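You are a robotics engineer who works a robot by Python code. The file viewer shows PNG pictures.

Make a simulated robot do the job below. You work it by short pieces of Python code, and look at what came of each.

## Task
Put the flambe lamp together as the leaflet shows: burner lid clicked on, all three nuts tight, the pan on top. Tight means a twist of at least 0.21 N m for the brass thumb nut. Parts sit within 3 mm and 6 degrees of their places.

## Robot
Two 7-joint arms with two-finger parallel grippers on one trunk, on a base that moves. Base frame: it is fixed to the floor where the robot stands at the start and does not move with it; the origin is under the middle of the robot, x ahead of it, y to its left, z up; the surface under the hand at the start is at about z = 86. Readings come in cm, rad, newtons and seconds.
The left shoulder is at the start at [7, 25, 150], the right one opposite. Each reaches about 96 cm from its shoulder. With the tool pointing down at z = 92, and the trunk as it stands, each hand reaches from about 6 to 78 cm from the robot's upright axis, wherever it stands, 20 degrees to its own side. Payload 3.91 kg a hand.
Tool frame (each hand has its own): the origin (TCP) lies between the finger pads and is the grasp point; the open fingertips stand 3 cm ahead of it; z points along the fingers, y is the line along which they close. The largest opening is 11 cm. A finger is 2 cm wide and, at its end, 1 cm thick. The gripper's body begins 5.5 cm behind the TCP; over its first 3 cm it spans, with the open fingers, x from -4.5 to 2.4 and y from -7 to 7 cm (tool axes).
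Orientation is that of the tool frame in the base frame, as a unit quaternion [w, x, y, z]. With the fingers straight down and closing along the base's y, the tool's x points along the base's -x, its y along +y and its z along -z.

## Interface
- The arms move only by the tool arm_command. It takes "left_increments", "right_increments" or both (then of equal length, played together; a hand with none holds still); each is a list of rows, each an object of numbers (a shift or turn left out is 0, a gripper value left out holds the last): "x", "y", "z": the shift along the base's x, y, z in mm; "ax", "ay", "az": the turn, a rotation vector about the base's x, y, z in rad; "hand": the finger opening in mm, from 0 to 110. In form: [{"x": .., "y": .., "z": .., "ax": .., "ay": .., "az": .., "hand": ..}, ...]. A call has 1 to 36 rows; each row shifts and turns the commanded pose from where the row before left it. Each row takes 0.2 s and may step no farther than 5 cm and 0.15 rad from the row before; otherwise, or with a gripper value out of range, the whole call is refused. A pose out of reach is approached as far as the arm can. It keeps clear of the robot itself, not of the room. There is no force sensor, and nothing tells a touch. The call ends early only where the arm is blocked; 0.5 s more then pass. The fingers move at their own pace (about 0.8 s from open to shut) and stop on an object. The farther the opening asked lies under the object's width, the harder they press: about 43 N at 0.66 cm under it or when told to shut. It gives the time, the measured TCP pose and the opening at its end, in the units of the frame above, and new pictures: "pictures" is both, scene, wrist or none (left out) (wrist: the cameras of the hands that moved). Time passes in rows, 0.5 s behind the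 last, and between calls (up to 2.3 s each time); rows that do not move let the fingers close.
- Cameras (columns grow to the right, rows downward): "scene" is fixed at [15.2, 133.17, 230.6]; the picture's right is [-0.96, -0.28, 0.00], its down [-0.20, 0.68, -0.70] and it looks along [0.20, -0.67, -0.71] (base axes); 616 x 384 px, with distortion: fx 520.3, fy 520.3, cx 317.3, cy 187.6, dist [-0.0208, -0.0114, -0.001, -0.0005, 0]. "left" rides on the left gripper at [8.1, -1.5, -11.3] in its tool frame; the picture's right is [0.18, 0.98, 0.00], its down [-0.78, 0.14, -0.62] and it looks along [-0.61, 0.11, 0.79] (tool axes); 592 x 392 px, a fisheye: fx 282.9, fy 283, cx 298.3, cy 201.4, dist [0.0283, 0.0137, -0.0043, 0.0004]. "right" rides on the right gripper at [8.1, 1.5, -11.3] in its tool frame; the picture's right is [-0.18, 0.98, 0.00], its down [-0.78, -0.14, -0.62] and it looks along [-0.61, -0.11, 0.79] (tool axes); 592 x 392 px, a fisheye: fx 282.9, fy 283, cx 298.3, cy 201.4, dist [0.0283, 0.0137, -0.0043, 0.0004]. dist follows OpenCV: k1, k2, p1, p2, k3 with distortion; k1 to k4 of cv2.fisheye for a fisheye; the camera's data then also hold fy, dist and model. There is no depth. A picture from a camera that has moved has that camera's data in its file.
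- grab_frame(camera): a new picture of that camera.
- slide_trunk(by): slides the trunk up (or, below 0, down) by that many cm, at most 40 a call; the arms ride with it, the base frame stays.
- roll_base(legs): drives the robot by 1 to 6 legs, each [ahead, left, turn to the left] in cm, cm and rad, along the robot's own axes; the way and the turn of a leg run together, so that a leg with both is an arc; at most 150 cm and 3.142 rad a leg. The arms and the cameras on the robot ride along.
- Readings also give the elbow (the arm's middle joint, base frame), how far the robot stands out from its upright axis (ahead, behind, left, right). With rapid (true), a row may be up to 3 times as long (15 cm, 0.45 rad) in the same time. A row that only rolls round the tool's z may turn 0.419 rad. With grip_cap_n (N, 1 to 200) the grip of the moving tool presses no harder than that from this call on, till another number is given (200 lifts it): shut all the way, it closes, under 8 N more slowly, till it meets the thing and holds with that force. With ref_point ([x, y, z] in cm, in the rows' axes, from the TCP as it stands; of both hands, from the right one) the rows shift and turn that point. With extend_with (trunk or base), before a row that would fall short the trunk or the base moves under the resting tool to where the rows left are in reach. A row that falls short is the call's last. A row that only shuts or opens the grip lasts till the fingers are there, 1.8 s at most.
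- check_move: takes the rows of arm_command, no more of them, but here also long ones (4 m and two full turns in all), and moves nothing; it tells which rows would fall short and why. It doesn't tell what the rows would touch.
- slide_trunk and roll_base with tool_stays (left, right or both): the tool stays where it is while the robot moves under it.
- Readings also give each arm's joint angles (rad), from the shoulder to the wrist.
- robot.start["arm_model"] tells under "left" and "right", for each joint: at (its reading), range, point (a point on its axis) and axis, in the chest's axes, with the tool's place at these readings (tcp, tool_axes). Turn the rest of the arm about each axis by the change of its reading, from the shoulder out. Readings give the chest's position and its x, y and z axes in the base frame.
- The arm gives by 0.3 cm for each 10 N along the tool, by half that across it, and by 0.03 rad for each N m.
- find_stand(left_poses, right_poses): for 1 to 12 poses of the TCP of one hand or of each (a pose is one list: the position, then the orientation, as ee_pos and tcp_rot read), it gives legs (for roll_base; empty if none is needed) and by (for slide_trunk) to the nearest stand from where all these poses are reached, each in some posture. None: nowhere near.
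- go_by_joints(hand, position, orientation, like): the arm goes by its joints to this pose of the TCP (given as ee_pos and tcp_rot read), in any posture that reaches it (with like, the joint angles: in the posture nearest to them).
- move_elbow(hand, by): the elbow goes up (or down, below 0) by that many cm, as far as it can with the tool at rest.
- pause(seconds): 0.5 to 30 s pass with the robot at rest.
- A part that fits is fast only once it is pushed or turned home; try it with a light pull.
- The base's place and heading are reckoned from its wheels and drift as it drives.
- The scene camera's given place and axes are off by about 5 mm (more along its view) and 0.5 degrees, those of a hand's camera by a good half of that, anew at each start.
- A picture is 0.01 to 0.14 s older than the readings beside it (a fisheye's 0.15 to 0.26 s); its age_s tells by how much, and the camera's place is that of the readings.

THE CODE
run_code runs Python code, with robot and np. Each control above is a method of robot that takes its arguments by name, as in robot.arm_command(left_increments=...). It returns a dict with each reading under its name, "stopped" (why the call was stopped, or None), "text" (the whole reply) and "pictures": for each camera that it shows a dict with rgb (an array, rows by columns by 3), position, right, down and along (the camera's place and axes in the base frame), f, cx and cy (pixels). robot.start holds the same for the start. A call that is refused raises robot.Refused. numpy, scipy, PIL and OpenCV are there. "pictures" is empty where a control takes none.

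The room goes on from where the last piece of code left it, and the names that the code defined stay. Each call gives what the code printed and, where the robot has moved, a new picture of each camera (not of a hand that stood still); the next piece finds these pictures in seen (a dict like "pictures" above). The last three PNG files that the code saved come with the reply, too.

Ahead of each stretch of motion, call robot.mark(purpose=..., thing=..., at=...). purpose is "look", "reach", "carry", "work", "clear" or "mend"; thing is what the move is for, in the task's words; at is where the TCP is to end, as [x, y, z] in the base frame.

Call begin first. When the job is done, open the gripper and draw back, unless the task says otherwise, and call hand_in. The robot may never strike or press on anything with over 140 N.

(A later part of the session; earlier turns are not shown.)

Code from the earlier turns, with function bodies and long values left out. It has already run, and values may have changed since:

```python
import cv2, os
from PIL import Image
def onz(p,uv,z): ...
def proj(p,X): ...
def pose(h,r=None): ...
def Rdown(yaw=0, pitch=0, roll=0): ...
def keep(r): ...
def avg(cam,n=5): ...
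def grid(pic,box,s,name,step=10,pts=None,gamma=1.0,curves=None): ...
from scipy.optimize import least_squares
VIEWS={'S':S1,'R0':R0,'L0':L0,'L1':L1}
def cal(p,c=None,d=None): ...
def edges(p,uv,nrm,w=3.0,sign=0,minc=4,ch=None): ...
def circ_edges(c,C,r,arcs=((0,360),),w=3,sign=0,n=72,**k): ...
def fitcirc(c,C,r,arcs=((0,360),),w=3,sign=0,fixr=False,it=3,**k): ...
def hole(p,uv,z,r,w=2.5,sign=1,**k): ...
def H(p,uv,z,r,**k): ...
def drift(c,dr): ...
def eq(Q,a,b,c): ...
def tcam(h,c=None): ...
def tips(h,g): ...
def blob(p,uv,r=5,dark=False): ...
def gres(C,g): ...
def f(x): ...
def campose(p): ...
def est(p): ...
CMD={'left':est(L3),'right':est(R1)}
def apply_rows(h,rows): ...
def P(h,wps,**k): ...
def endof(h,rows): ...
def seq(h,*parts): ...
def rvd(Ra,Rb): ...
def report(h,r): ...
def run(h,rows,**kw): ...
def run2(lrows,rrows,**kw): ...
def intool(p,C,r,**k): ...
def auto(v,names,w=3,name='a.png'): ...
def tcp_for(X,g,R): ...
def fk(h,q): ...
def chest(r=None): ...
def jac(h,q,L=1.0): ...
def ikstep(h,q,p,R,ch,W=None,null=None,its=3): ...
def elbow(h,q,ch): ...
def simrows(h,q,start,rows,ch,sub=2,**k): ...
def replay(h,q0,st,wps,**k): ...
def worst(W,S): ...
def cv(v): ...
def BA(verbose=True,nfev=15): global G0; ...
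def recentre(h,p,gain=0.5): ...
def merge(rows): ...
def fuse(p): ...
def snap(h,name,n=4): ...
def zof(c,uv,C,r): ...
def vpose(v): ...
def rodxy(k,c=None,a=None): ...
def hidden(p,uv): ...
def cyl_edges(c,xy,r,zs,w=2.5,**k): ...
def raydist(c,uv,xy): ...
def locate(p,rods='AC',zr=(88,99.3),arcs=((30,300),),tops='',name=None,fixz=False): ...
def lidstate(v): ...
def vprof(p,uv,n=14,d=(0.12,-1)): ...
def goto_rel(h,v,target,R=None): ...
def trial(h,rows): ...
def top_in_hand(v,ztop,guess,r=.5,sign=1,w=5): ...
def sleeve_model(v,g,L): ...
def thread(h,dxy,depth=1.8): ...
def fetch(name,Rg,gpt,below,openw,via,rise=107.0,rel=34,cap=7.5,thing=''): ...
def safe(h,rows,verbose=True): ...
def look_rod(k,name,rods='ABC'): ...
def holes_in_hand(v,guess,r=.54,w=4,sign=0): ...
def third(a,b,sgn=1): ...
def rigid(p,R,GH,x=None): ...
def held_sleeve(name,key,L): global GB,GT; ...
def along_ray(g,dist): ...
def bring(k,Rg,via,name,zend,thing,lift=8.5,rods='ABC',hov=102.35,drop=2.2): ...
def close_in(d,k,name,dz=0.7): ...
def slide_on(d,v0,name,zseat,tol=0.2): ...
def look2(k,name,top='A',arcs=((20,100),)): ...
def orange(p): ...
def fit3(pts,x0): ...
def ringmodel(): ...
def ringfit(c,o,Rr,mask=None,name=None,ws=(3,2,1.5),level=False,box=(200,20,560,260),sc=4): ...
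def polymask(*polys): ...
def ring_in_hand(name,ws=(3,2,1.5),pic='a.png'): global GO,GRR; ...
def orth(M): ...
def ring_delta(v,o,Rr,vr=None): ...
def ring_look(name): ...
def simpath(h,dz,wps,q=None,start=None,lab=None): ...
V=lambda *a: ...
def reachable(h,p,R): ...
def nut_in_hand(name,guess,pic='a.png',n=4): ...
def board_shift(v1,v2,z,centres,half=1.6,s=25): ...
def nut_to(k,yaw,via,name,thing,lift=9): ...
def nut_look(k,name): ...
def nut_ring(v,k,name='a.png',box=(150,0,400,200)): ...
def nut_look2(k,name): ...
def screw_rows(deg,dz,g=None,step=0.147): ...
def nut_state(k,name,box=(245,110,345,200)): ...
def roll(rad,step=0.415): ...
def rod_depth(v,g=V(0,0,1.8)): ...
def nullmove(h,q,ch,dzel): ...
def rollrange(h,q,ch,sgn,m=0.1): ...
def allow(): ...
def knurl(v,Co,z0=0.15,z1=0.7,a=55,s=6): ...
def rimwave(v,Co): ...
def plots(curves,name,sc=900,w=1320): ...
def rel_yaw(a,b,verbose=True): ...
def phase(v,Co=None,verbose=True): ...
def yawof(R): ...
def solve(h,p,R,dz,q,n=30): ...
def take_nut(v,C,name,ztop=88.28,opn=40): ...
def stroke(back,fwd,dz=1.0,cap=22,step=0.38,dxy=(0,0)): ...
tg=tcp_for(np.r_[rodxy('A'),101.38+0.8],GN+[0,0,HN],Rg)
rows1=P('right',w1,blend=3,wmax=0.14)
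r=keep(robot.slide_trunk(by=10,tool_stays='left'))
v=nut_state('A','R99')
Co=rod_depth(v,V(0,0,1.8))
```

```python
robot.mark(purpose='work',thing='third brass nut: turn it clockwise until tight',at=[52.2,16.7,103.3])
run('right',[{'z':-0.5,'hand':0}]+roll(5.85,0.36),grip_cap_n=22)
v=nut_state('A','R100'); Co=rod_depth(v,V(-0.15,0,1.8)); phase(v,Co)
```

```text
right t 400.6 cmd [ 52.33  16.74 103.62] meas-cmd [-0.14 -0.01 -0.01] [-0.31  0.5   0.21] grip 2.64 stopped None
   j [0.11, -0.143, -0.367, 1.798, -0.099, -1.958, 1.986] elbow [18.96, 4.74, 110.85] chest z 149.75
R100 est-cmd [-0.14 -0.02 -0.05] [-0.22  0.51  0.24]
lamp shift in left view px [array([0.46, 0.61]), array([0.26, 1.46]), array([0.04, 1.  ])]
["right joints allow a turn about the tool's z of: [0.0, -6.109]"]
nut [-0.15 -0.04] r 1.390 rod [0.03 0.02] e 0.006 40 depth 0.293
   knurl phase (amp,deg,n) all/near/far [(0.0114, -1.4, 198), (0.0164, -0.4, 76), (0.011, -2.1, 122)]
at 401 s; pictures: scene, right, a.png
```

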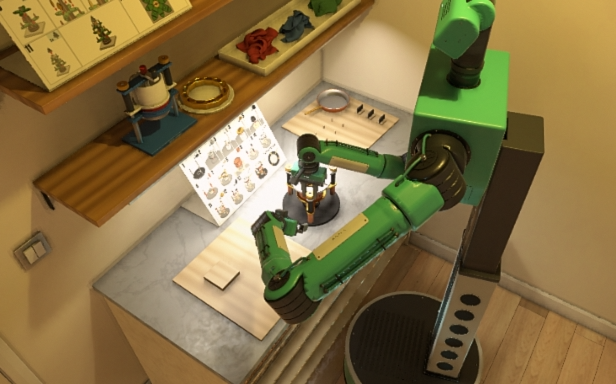

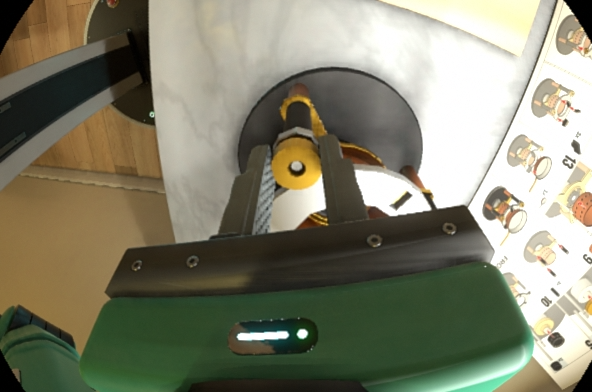

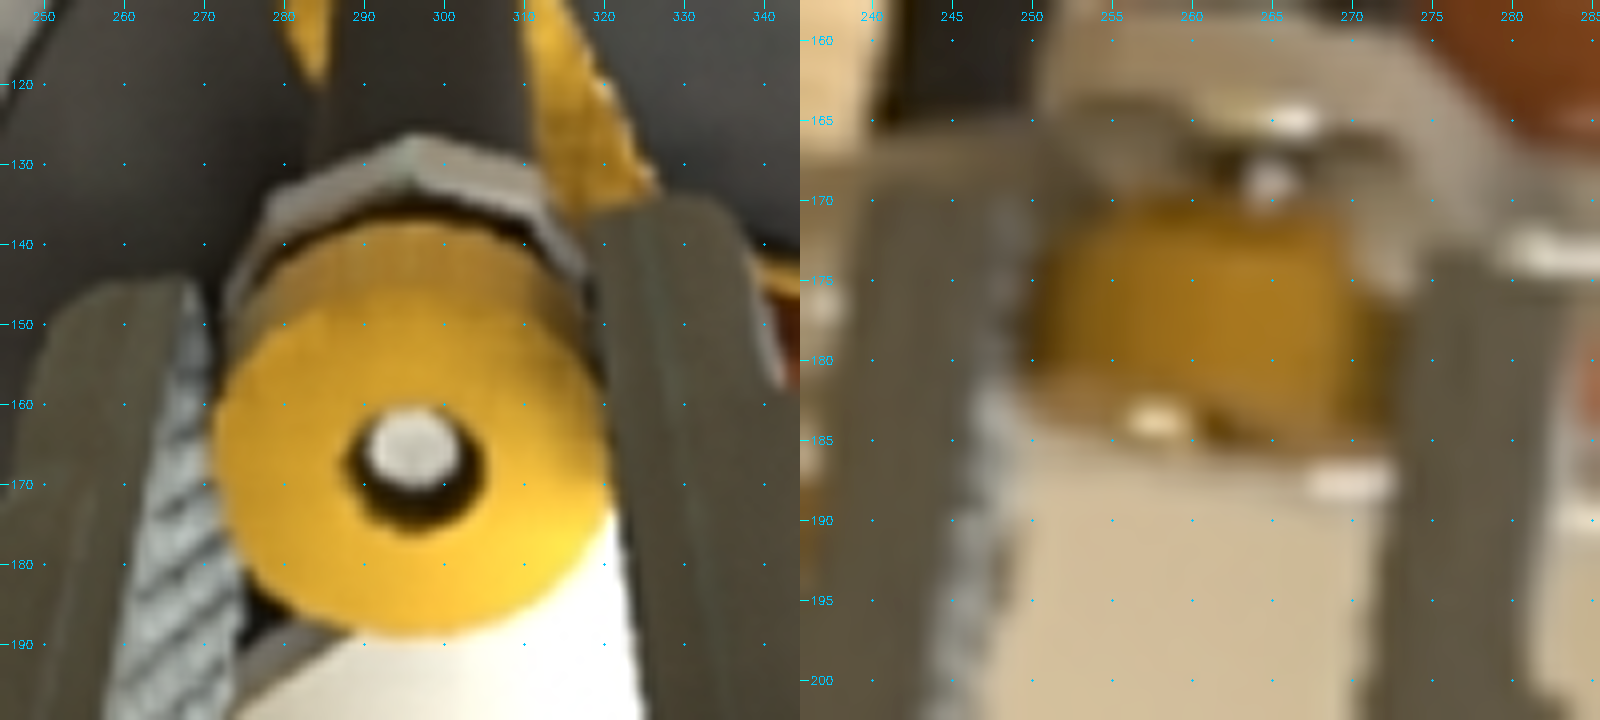

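```python
for i,(b_,f_,dz_,dxy) in enumerate(((5.9,5.85,0.8,(-0.03,-0.08)),(5.85,5.85,0.8,(0,0)),(5.85,5.85,0.8,(0,0)))):
    r=stroke(b_,f_,dz=dz_,dxy=dxy)
    v=nut_state('A','R10%d'%(i+1)); Co=rod_depth(v,V(-0.05,0,1.8)); phase(v,Co)
    if r['stopped'] or np.abs(Co[:2]).max()>0.3: break
```

```text
right t 409.1 cmd [ 52.3   16.66 103.54] meas-cmd [-0.15  0.05 -0.13] [-0.32  0.33 -0.14] grip 2.64 stopped None
   j [0.117, -0.117, -0.391, 1.796, -0.072, -1.953, 1.974] elbow [19.37, 3.63, 110.94] chest z 150.04
R101 est-cmd [-0.13  0.04 -0.14] [-0.35  0.33 -0.25]
lamp shift in left view px [array([0.74, 0.6 ]), array([0.62, 1.48]), array([0.41, 0.97])]
["right joints allow a turn about the tool's z of: [0.175, -6.109]"]
nut [-0.13 -0.05] r 1.402 rod [-0.01  0.  ] e 0.007 40 depth 0.190
   knurl phase (amp,deg,n) all/near/far [(0.0064, 0.1, 186), (0.0061, 1.0, 67), (0.0057, -0.4, 119)]
right t 417.6 cmd [ 52.3   16.66 103.46] meas-cmd [-0.15  0.09 -0.07] [-0.4   0.41  0.02] grip 2.64 stopped None
   j [0.117, -0.117, -0.393, 1.794, -0.073, -1.951, 1.97] elbow [19.37, 3.63, 110.94] chest z 150.02
R102 est-cmd [-0.1   0.09 -0.09] [-0.48  0.34  0.02]
lamp shift in left view px [array([0.67, 0.59]), array([0.51, 1.53]), array([0.41, 0.96])]
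["right joints allow a turn about the tool's z of: [0.175, -6.109]"]
nut [-0.11 -0.03] r 1.390 rod [-0.07 -0.  ] e 0.006 40 depth 0.068
   knurl phase (amp,deg,n) all/near/far [(0.0107, 0.3, 242), (0.0105, 0.7, 122), (0.0117, -0.2, 120)]
right t 426.0 cmd [ 52.3   16.66 103.38] meas-cmd [-0.06  0.18 -0.16] [-0.24  0.41 -0.47] grip 2.64 stopped None
   j [0.119, -0.108, -0.396, 1.792, -0.058, -1.95, 1.986] elbow [19.37, 3.33, 110.72] chest z 149.9
R103 est-cmd [-0.14  0.11 -0.16] [-0.21  0.43 -0.44]
lamp shift in left view px [array([0.62, 0.52]), array([0.46, 1.43]), array([0.21, 0.99])]
["right joints allow a turn about the tool's z of: [0.175, -6.109]"]
nut [-0.09 -0.03] r 1.389 rod [-0.1 -0. ] e 0.008 40 depth -0.014
   knurl phase (amp,deg,n) all/near/far [(0.0082, 0.4, 188), (0.0067, 0.5, 68), (0.0078, 0.1, 120)]
at 426 s; pictures: scene, right, a.png
```

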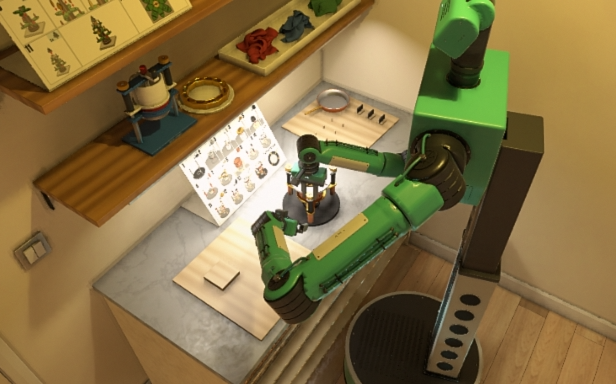

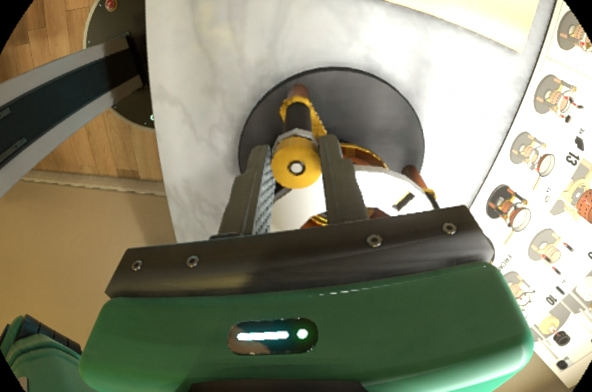

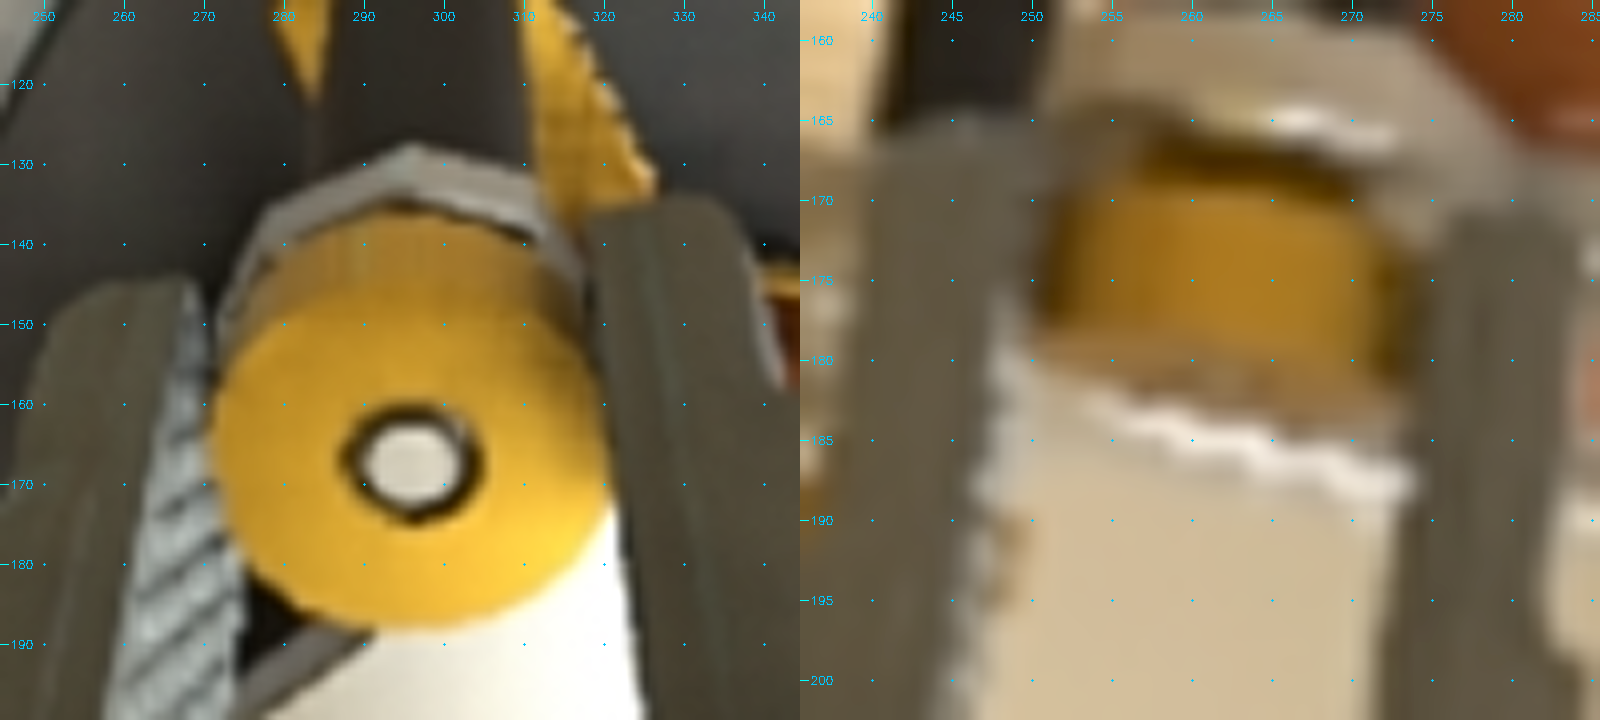

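```python
r=stroke(np.radians(330),np.radians(277),dz=0.0,cap=43,step=0.3)
v=nut_state('A','R104'); Co=rod_depth(v,V(0,0,1.8)); phase(v,Co)
```

```text
right t 433.9 cmd [ 52.3   16.66 103.38] meas-cmd [-0.21 -0.12 -0.03] [-0.25 -0.03  0.61] grip 2.67 stopped None
   j [0.246, 0.12, -0.628, 1.796, 0.251, -1.922, 1.344] elbow [24.31, -5.48, 111.92] chest z 150.03
R104 est-cmd [-0.11 -0.01  0.01] [-0.24  0.03  0.57]
lamp shift in left view px [array([0.69, 0.56]), array([0.46, 0.96]), array([0.64, 0.77])]
["right joints allow a turn about the tool's z of: [1.222, -5.061]"]
nut [0.22 0.02] r 1.407 rod [0.16 0.02] e 0.004 40 depth -0.099
   knurl phase (amp,deg,n) all/near/far [(0.008, 2.8, 206), (0.0092, 2.8, 127), (0.006, 3.1, 79)]
at 434 s; pictures: scene, right, a.png
```

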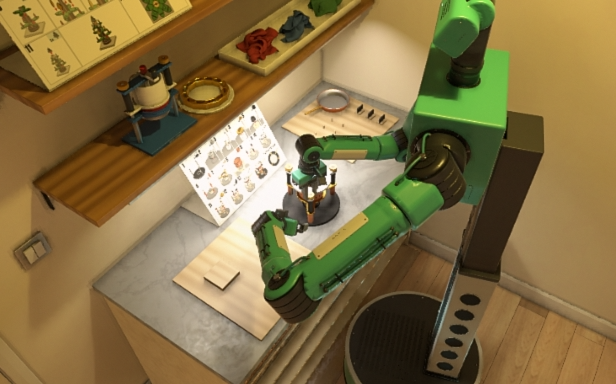

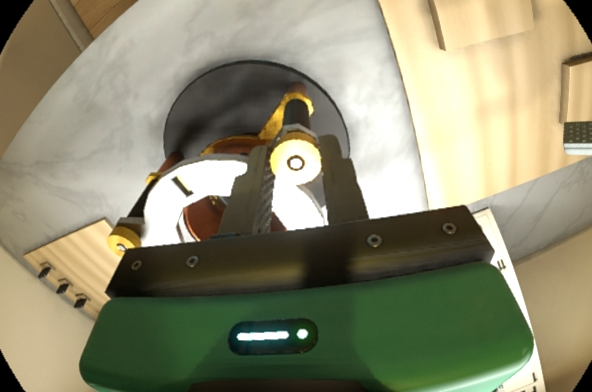

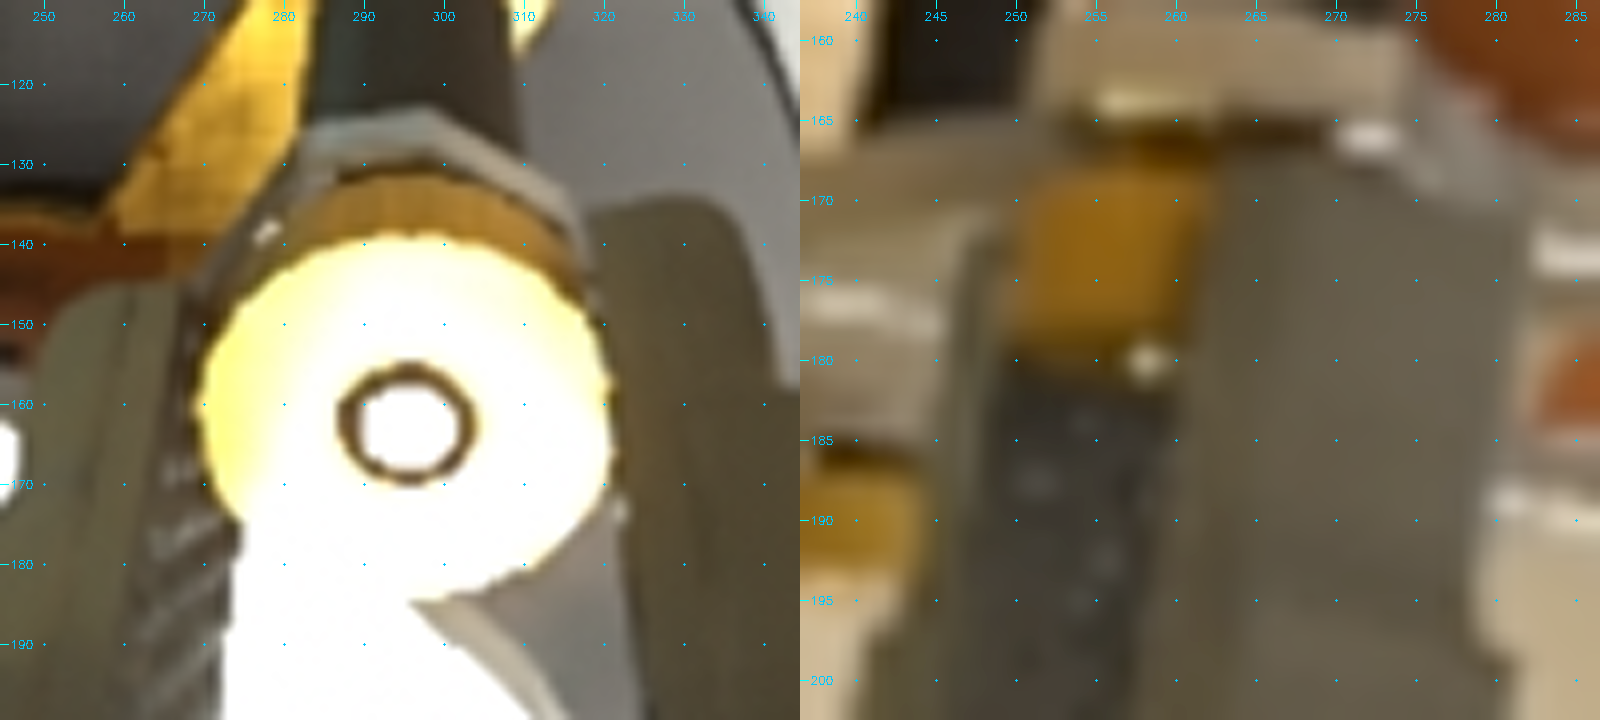

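```python
run('right',roll(np.radians(20),0.12))
v=nut_state('A','R105'); Co=rod_depth(v,V(0.2,0,1.8)); phase(v,Co)
```

```text
right t 434.8 cmd [ 52.3   16.66 103.38] meas-cmd [-0.22 -0.11 -0.03] [-0.34  0.32  0.01] grip 2.67 stopped None
   j [0.195, 0.042, -0.543, 1.794, 0.143, -1.943, 1.597] elbow [22.36, -2.58, 111.12] chest z 150.03
R105 est-cmd [-0.12 -0.06  0.01] [-0.34  0.29  0.01]
lamp shift in left view px [array([0.72, 0.46]), array([0.56, 0.92]), array([0.81, 0.8 ])]
["right joints allow a turn about the tool's z of: [0.873, -5.411]"]
nut [0.17 0.03] r 1.395 rod [0.1  0.01] e 0.010 40 depth -0.110
   knurl phase (amp,deg,n) all/near/far [(0.007, -7.3, 180), (0.011, -6.9, 127), (0.0047, -6.9, 53)]
at 435 s; pictures: scene, right, a.png
```

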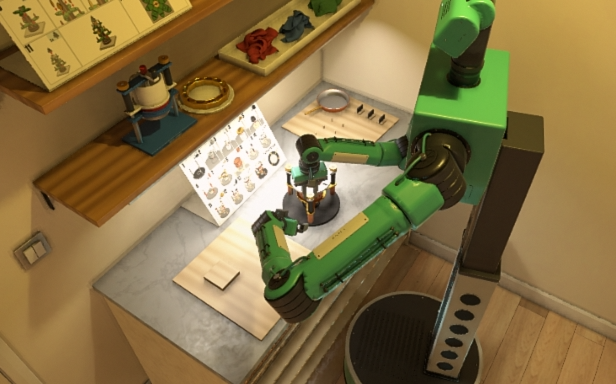

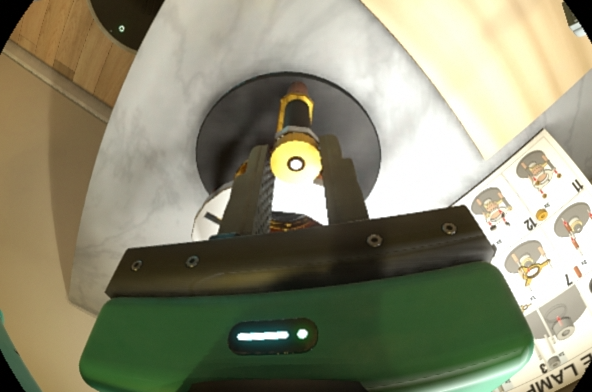

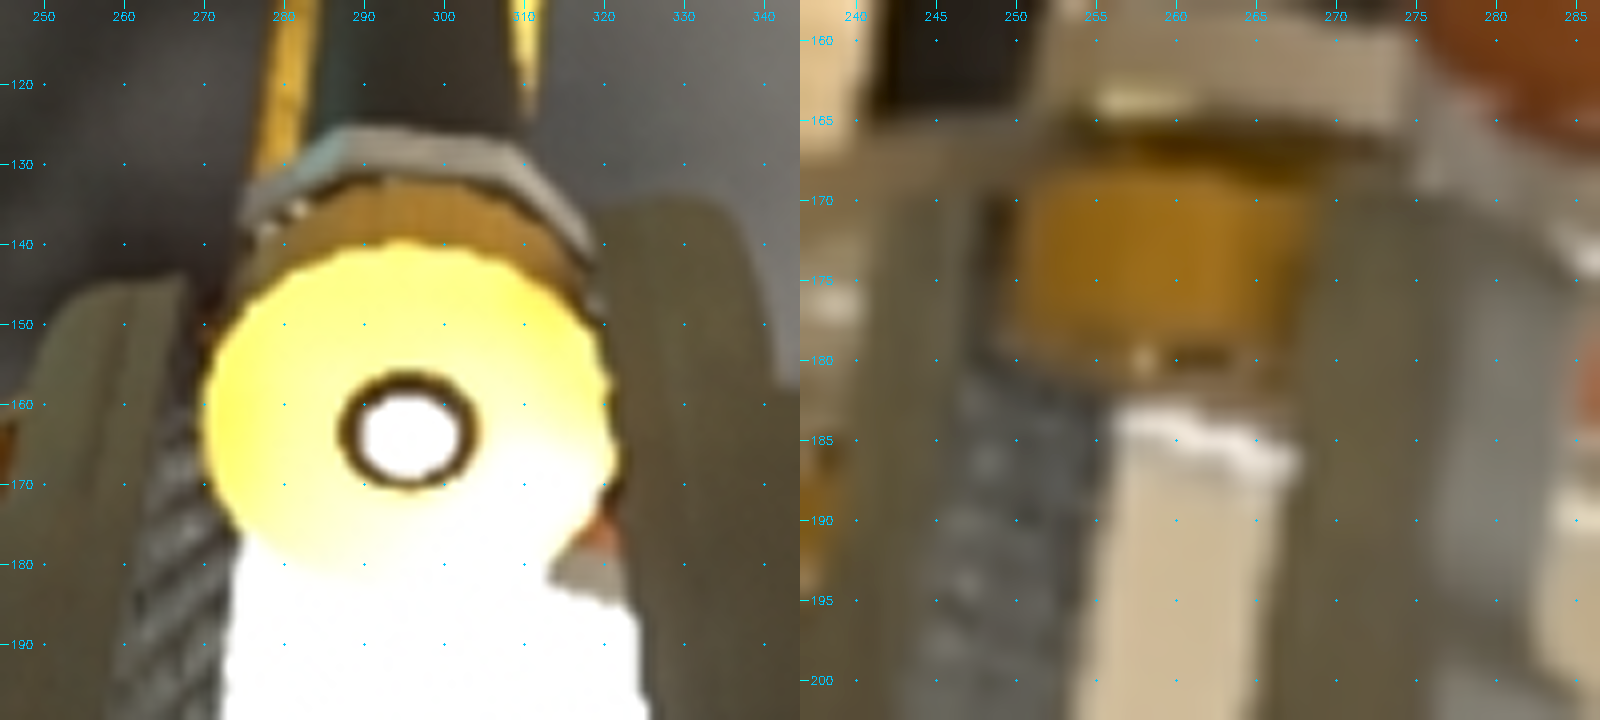

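```python
run('right',roll(np.radians(17),0.12))
v=nut_state('A','R106'); Co=rod_depth(v,V(0.15,0,1.8)); phase(v,Co)
```

```text
right t 435.9 cmd [ 52.3   16.66 103.38] meas-cmd [-0.14  0.12  0.08] [-0.32 -0.04  0.68] grip 2.68 stopped None
   j [0.157, -0.024, -0.476, 1.796, 0.049, -1.948, 1.796] elbow [21.01, 0.24, 111.07] chest z 150.04
R106 est-cmd [-0.15  0.07  0.04] [-0.28  0.    0.68]
lamp shift in left view px [array([0.69, 0.49]), array([0.55, 0.99]), array([0.61, 0.77])]
["right joints allow a turn about the tool's z of: [0.524, -5.76]"]
nut [0.08 0.  ] r 1.365 rod [0.01 0.01] e 0.004 40 depth -0.122
   knurl phase (amp,deg,n) all/near/far [(0.0068, 5.9, 248), (0.0077, 6.7, 127), (0.0091, 3.4, 121)]
at 436 s; pictures: scene, right, a.png
```

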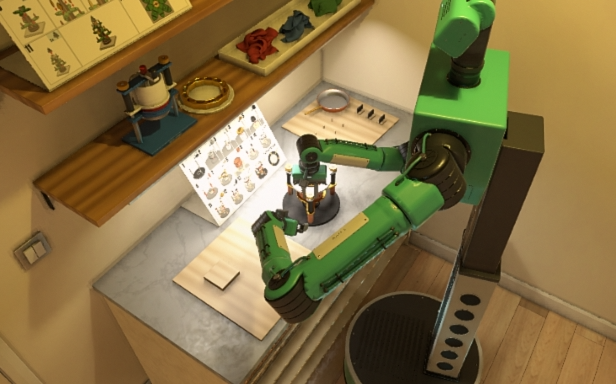

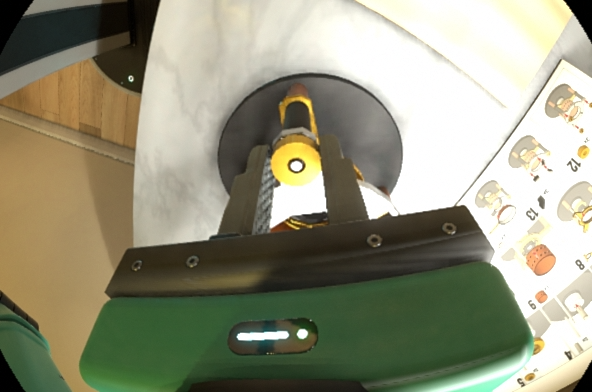

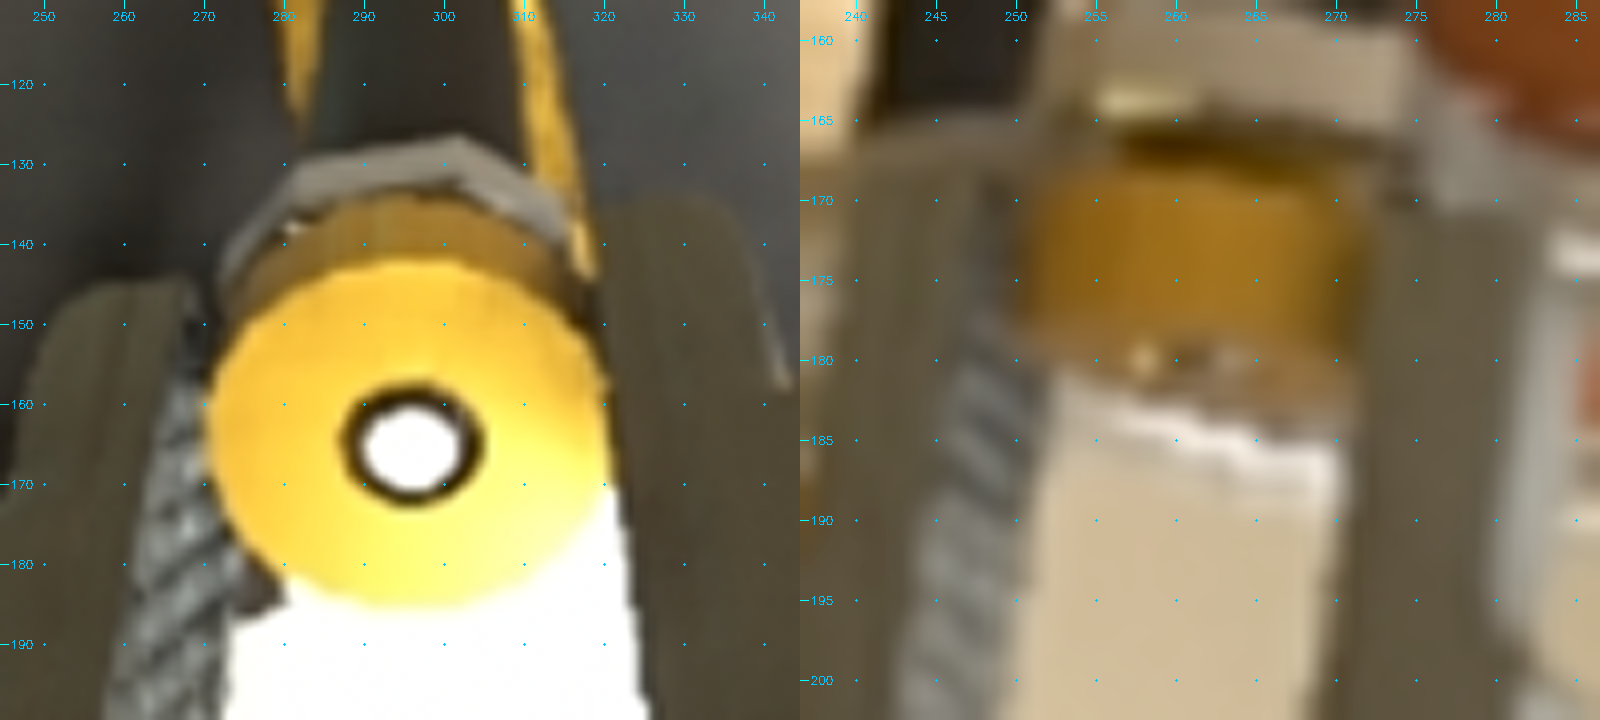

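```python
t=[]
for n,box in (('R4',(100,0,390,125)),('R58',(160,0,490,110))):
    t.append(cv2.resize(grid(VIEWS[n],box,6,None,step=10,gamma=.55),None,fx=1,fy=1))
w=max(a.shape[1] for a in t); Image.fromarray(np.concatenate([np.pad(a,((0,0),(0,w-a.shape[1]),(0,0))) for a in t],0)).save('a.png')
t=[grid(VIEWS[n],box,7,None,step=10,gamma=.55) for n,box in (('R9',(140,85,250,225)),('R10',(110,115,220,255)))]
Image.fromarray(np.concatenate(t,1)).save('b.png')
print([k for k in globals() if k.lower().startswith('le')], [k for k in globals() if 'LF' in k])
t=[np.rot90(grid(VIEWS[n],box,5,None,step=0),k) for n,box,k in (('R93',(360,40,592,240),1),('R94',(360,0,592,200),1))]
Image.fromarray(np.concatenate(t,1)).save('c.png')
```

```text
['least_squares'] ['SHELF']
at 436 s; pictures: a.png, b.png, c.png
```

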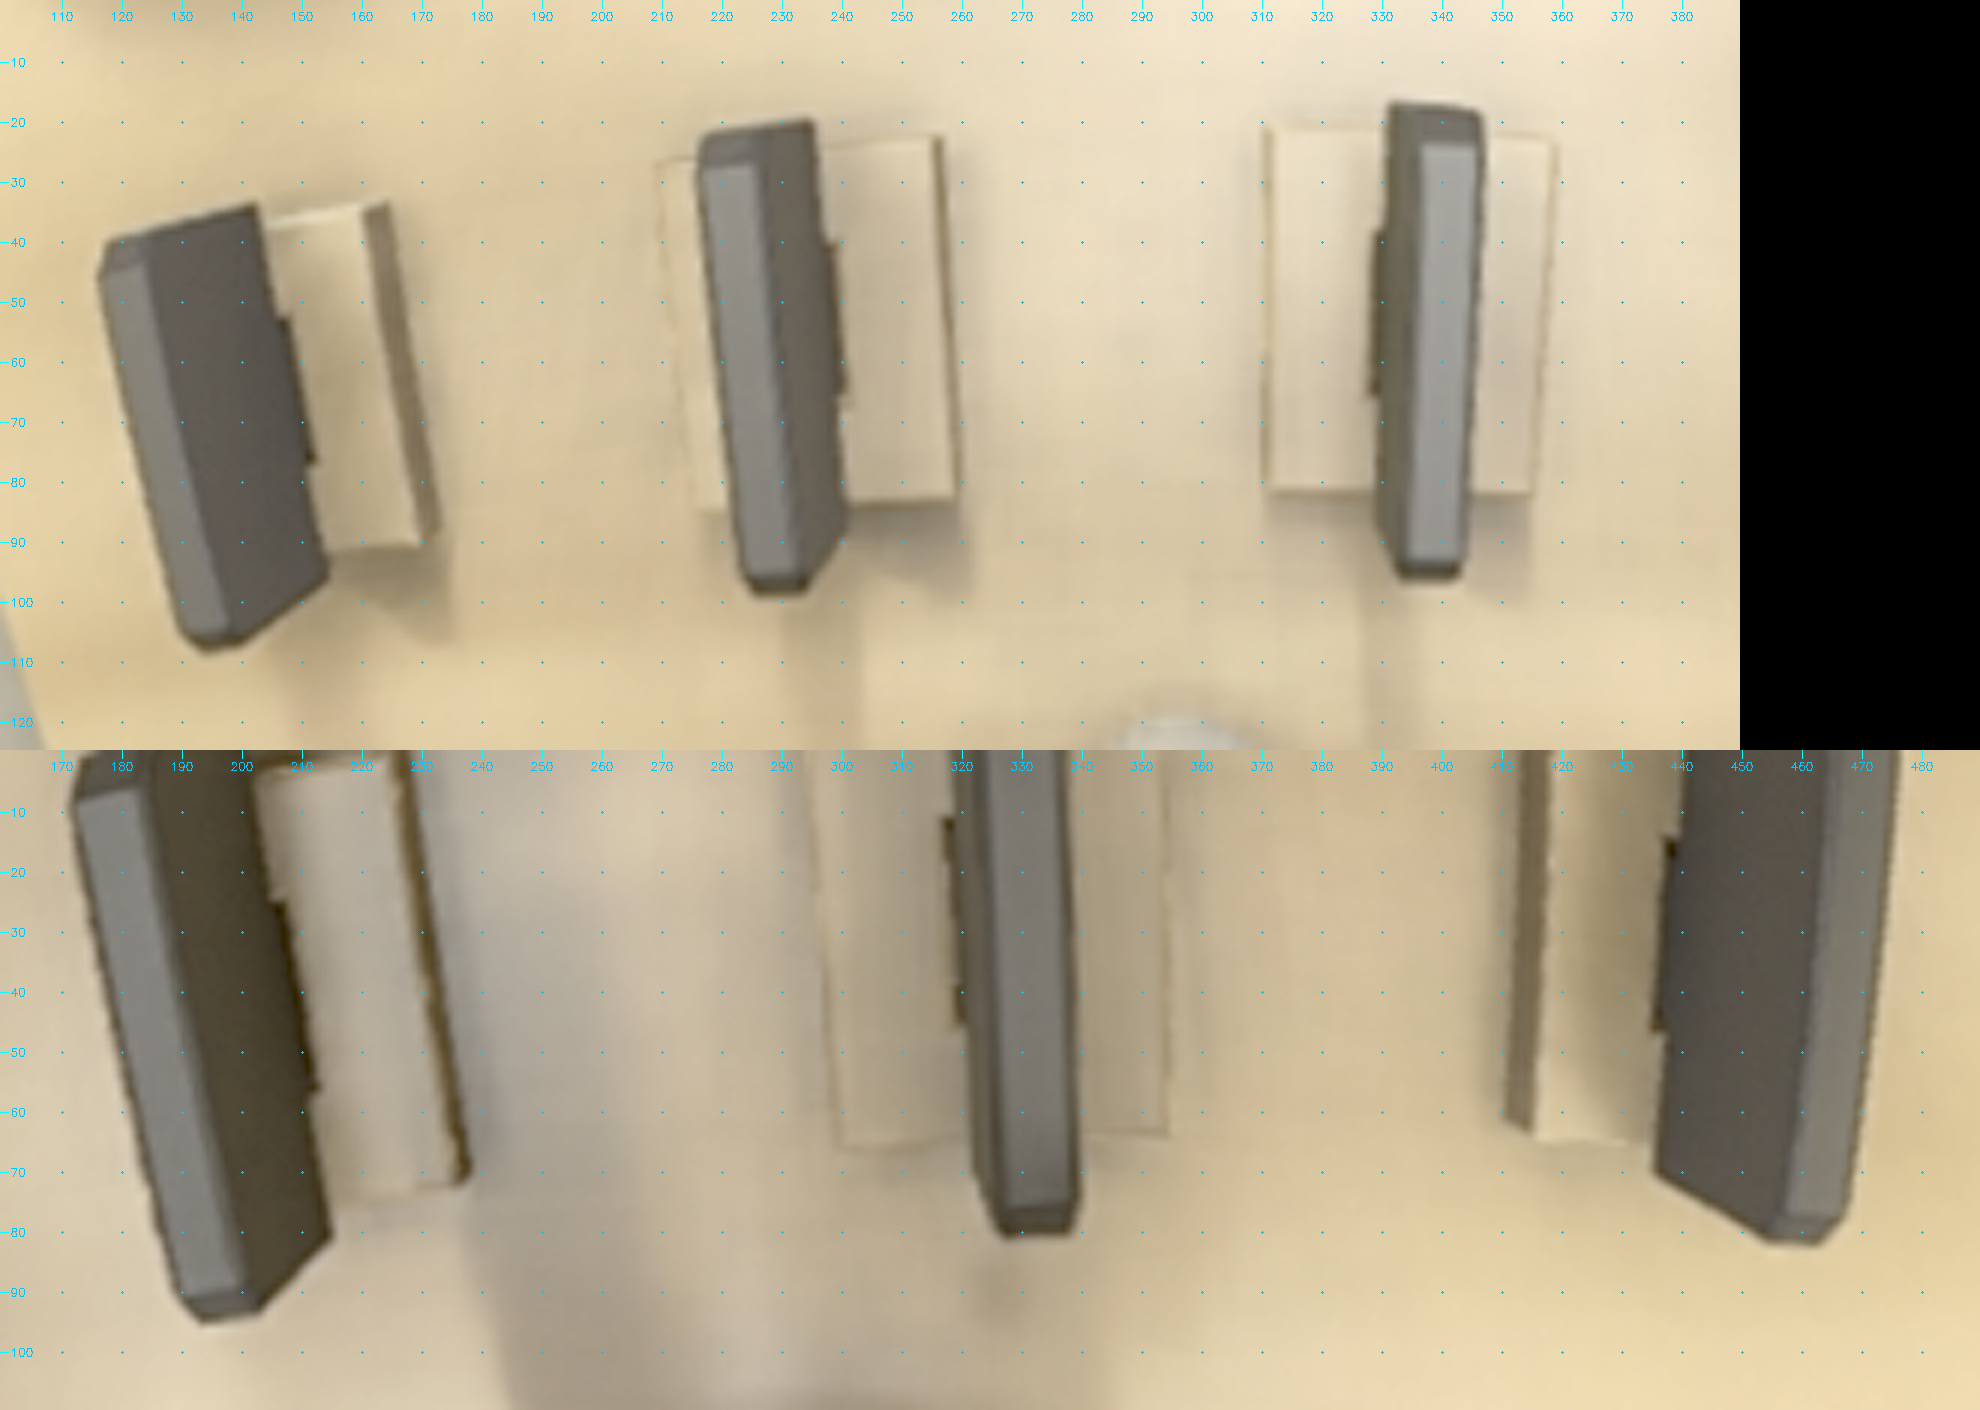

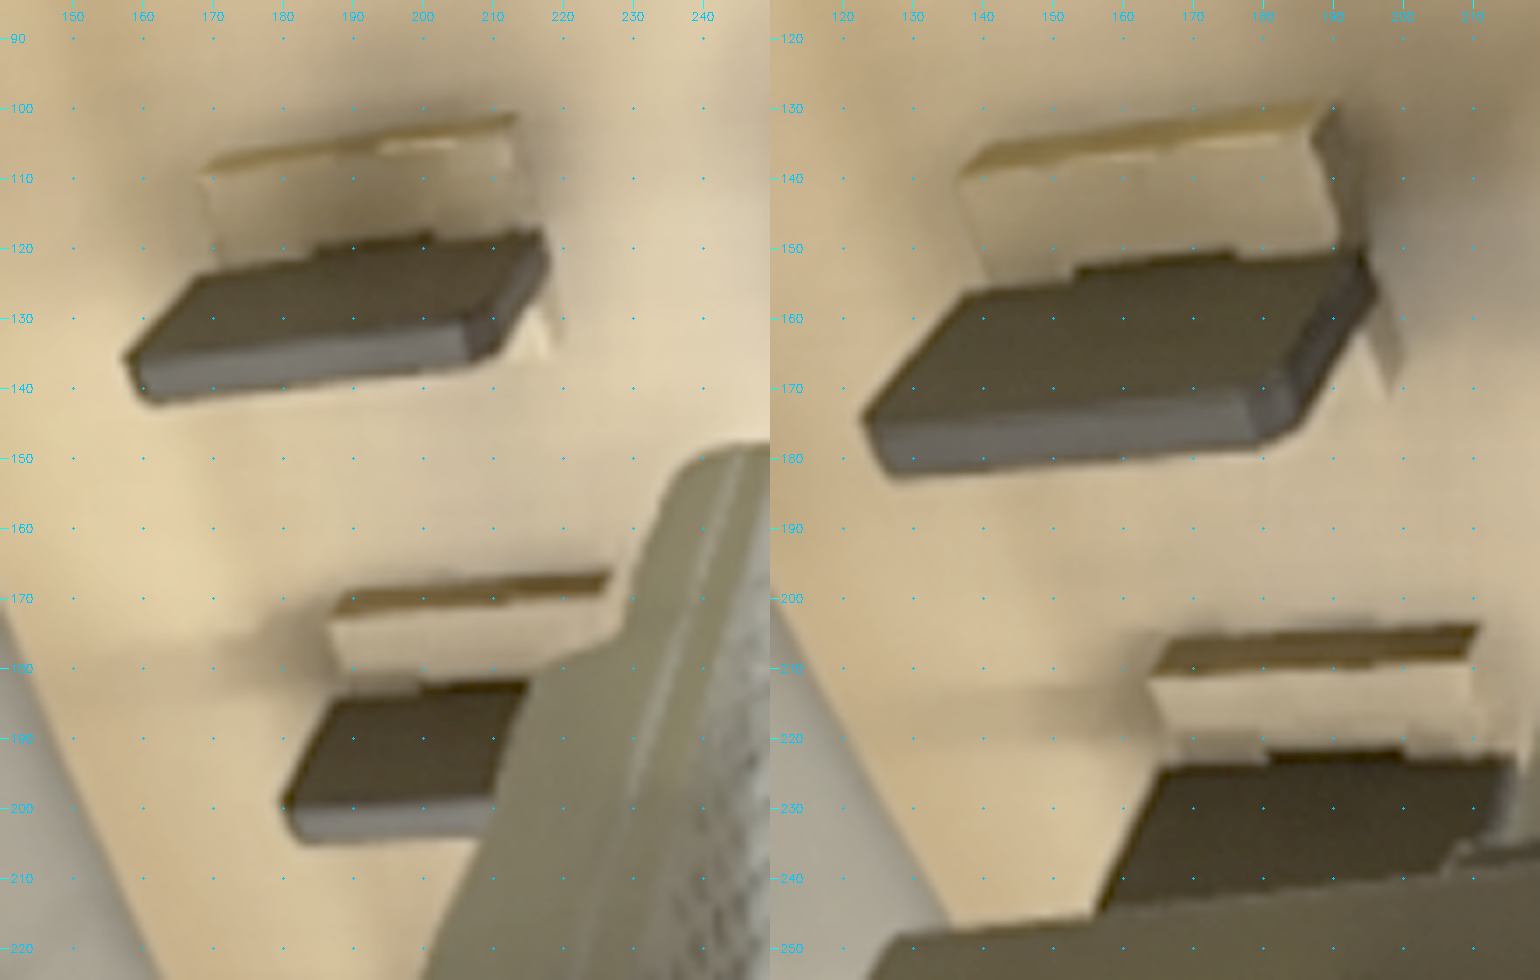

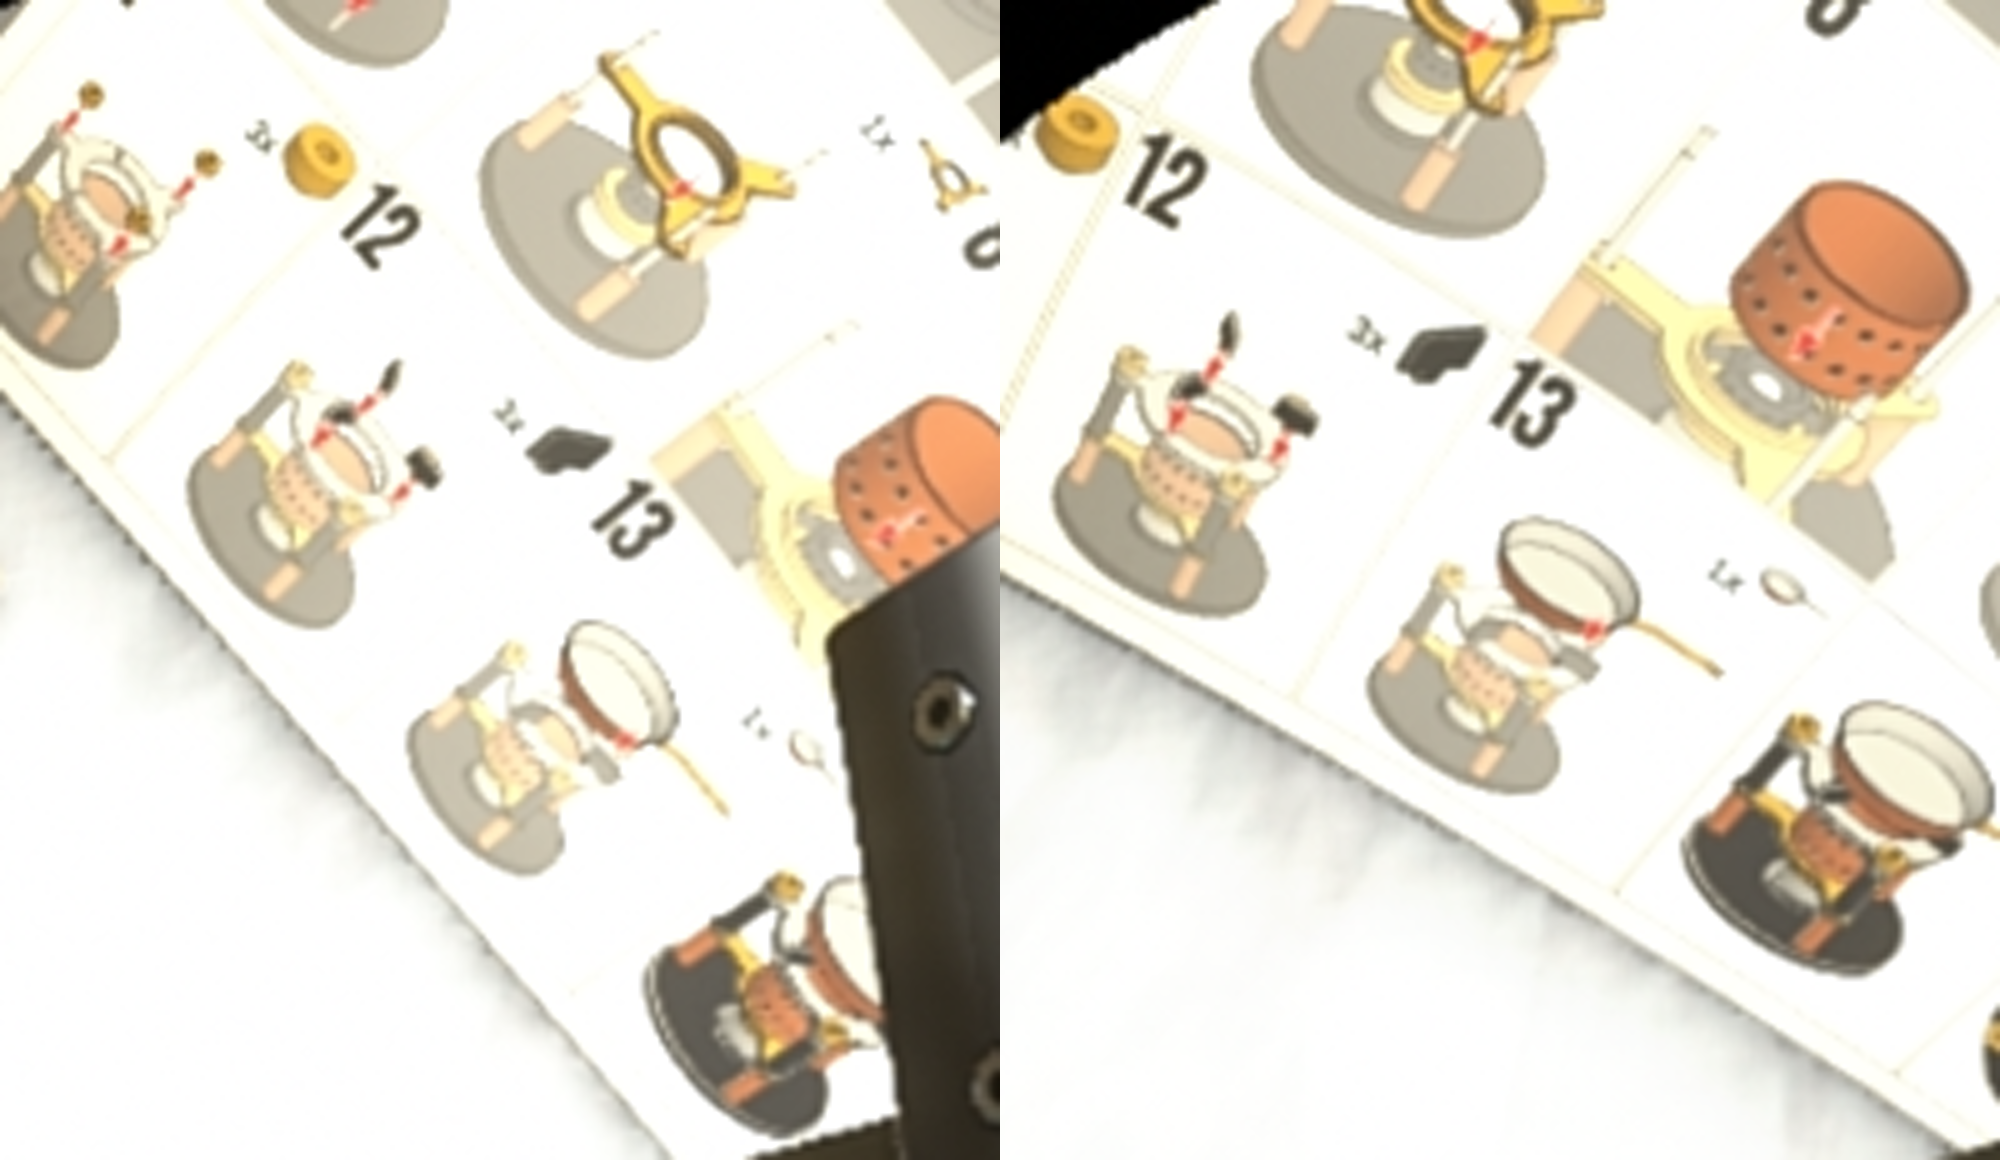

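```python
# corner code: (support, end(+1 toward +t), face(+1 toward +n), level 'b' bottom / 'c' chamfer / 't' top)
OB={'R10':[(0,-1,-1,'b',137.3,156.2),(0,1,-1,'b',194.3,150.3),(0,-1,-1,'c',122.5,174),(0,1,-1,'t',177,170.7),(0,1,-1,'c',182,167.5),(0,-1,1,'t',127,183),(0,1,1,'t',179.5,178.7),(0,1,1,'c',185.3,175.5),(1,-1,-1,'b',165,224.3)],
'R9':[(0,-1,-1,'b',167.3,123.8),(0,1,-1,'b',217,117.3),(0,-1,-1,'c',157,135.5),(0,1,-1,'t',205.5,130.5),(0,-1,1,'t',161,142.5),(0,1,1,'t',207,137),(1,-1,-1,'b',187,184.7),(1,-1,1,'t',183,205.3)],
'R58':[(0,1,1,'t',457.5,77),(0,1,-1,'t',466.5,77),(0,1,1,'b',435.5,70),(0,1,1,'c',454.5,82),(0,1,-1,'c',463.3,82),(1,1,1,'t',327.3,75.5),(1,1,-1,'t',338.3,75.5),(1,1,1,'c',326.7,81),(1,1,-1,'c',338,80.7),
 (2,1,1,'t',189.5,90.3),(2,1,-1,'t',199.7,89),(2,1,-1,'b',215.3,81),(2,1,1,'c',193,95.3),(2,1,-1,'c',203,93.7),(2,-1,1,'t',172,7.5),(2,-1,-1,'t',182.3,5.3)],
'R4':[(0,1,1,'b',142.7,33.3),(0,-1,1,'b',154.5,96),(0,1,-1,'c',117.3,40),(0,-1,-1,'t',129.7,105.5),(0,-1,1,'t',137,104),(0,1,1,'t',123.5,43),(1,1,-1,'t',216.7,27.3),(1,1,1,'t',225.3,26.7),(1,-1,-1,'t',223.3,95.3),(1,-1,1,'t',232.3,95.3),(1,1,1,'b',235,19.3),
 (2,1,-1,'t',336.7,23.7),(2,1,1,'t',345.7,24),(2,-1,-1,'t',334.3,92.7),(2,-1,1,'t',343,93),(2,1,-1,'b',331,16.5)]}
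def supcorner(x,k,e,f,lv):
    L,T,zb,zt,ch_=x[9:14]; a=np.radians(x[3*k+2]); u=np.array([np.cos(a),np.sin(a),0]); w=np.array([np.sin(a),-np.cos(a),0])
    return np.r_[x[3*k:3*k+2],{'b':zb,'c':zt-ch_,'t':zt}[lv]]+u*e*(L-(ch_ if lv=='t' else 0))+w*f*T
names=list(OB)
def fsup(x):
    out=[]
    for i,n in enumerate(names):
        c=dict(cv(n)); c['position']=np.array(c['position'])+x[14+3*i:17+3*i]
        for k,e,f,lv,a,b in OB[n]: out+=list(proj(c,supcorner(x,k,e,f,lv))[0]-[a,b])
    return np.r_[out,x[14:]/0.1*0.5]
x0=np.r_[41.9,-47.6,74,46.7,-49,74,51.7,-50.4,74,2,.3,87.3,90,.3,np.zeros(3*len(names))]
s=least_squares(fsup,x0,loss='cauchy',f_scale=.7); XS=s.x; print(XS[:9].reshape(3,3),'L,T,zb,zt,ch',XS[9:14],XS[14:].reshape(-1,3),np.abs(s.fun).mean(),np.abs(s.fun).max())
c=cv('R10'); print('slot ends',onz(c,[(153,153),(176,150)],XS[11]),'holder',onz(c,[(136,140),(187,133.3)],XS[11]))
c=cv('R58'); print('slot ends',onz(c,[(317,11),(319,45.5)],XS[11]),onz(c,[(207,24.5),(213,56.5)],XS[11]))
```

```text
[[ 38.64 -46.76  68.15]
 [ 44.05 -48.93  67.97]
 [ 49.46 -51.12  68.25]] L,T,zb,zt,ch [ 2.07  0.24 87.53 89.88  0.27] [[-0.03  0.05 -0.03]
 [ 0.02 -0.02 -0.1 ]
 [ 0.06  0.02  0.04]
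 [-0.05 -0.05  0.07]] 0.2555533572736988 1.0779691531097342
slot ends [[ 38.06 -47.45  87.53]
 [ 38.66 -45.88  87.53]] holder [[ 36.74 -47.89  87.53]
 [ 38.11 -44.54  87.53]]
slot ends [[ 44.03 -49.83  87.53]
 [ 44.64 -48.31  87.53]] [[ 48.76 -51.72  87.53]
 [ 49.35 -50.23  87.53]]
at 436 s; pictures: none, as the robot has not moved
```

```python
SUP=XS[:9].reshape(3,3).copy(); SL,STH,SZB,SZT=2.07,0.24,87.53,89.88
p0,R0_=CMD['right']; y0=(yawof(R0_)+180)%360-180; print(y0)
RSU=Rdown(68.1-90)
wps=[(p0+[0,0,1.2],Rdown(y0+20)),(p0+[0,-1.5,2.9],Rdown(y0+35)),(V(47,-14,105.5),Rdown(-25)),(np.r_[SUP[0,:2]+[0.3,1.5],98],RSU,56),(np.r_[SUP[0,:2],94.0],RSU)]
rows=seq('right',[{'hand':42}],(wps,dict(blend=3,wmax=0.14)))
simpath('right',0,[('',)+w[:2] for w in wps]+[('s1',np.r_[SUP[0,:2],90.6],RSU),('s3',np.r_[SUP[2,:2],90.6],RSU)])
if safe('right',rows):
    robot.mark(purpose='reach',thing='first pan support',at=[SUP[0,0],SUP[0,1],90.6]); run('right',rows); v=snap('right','R107'); c=cal(v)
    grid(v,(220,70,380,220),8,'a.png',step=10,gamma=.6,pts=proj(c,np.array([supcorner(XS,0,e,f,lv) for e in(1,-1) for f in(1,-1) for lv in 'tb'])))
```

```text
-75.31552117587358
  s1     q [-0.26  0.85  0.15  1.19  0.95 -1.19 -0.02] minmargin 0.81(j6) elbow t -28.4 z 124 shelf 24.5
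  s3     q [ 0.28  0.81 -0.06  0.7   0.87 -1.2  -0.22] minmargin 0.66(j4) elbow t -27.9 z 124 shelf 19.6
rows 27 elbow t min -30.9 z 111..127 shelf 15.7 margin [0.72 0.37 1.99 0.46 1.87 0.01 1.2 ] every row is in reach
right t 442.7 cmd [ 38.64 -46.76  94.  ] meas-cmd [-0.13 -0.07  0.02] [-0.02 -0.11  0.34] grip 5.57 stopped None
   j [-0.37, 0.946, 0.157, 1.321, 1.044, -1.19, 0.061] elbow [6.07, -34.62, 127.83] chest z 149.95
R107 est-cmd [-0.09 -0.04  0.01] [ 0.07 -0.16  0.28]
at 443 s; pictures: scene, right, a.png
```

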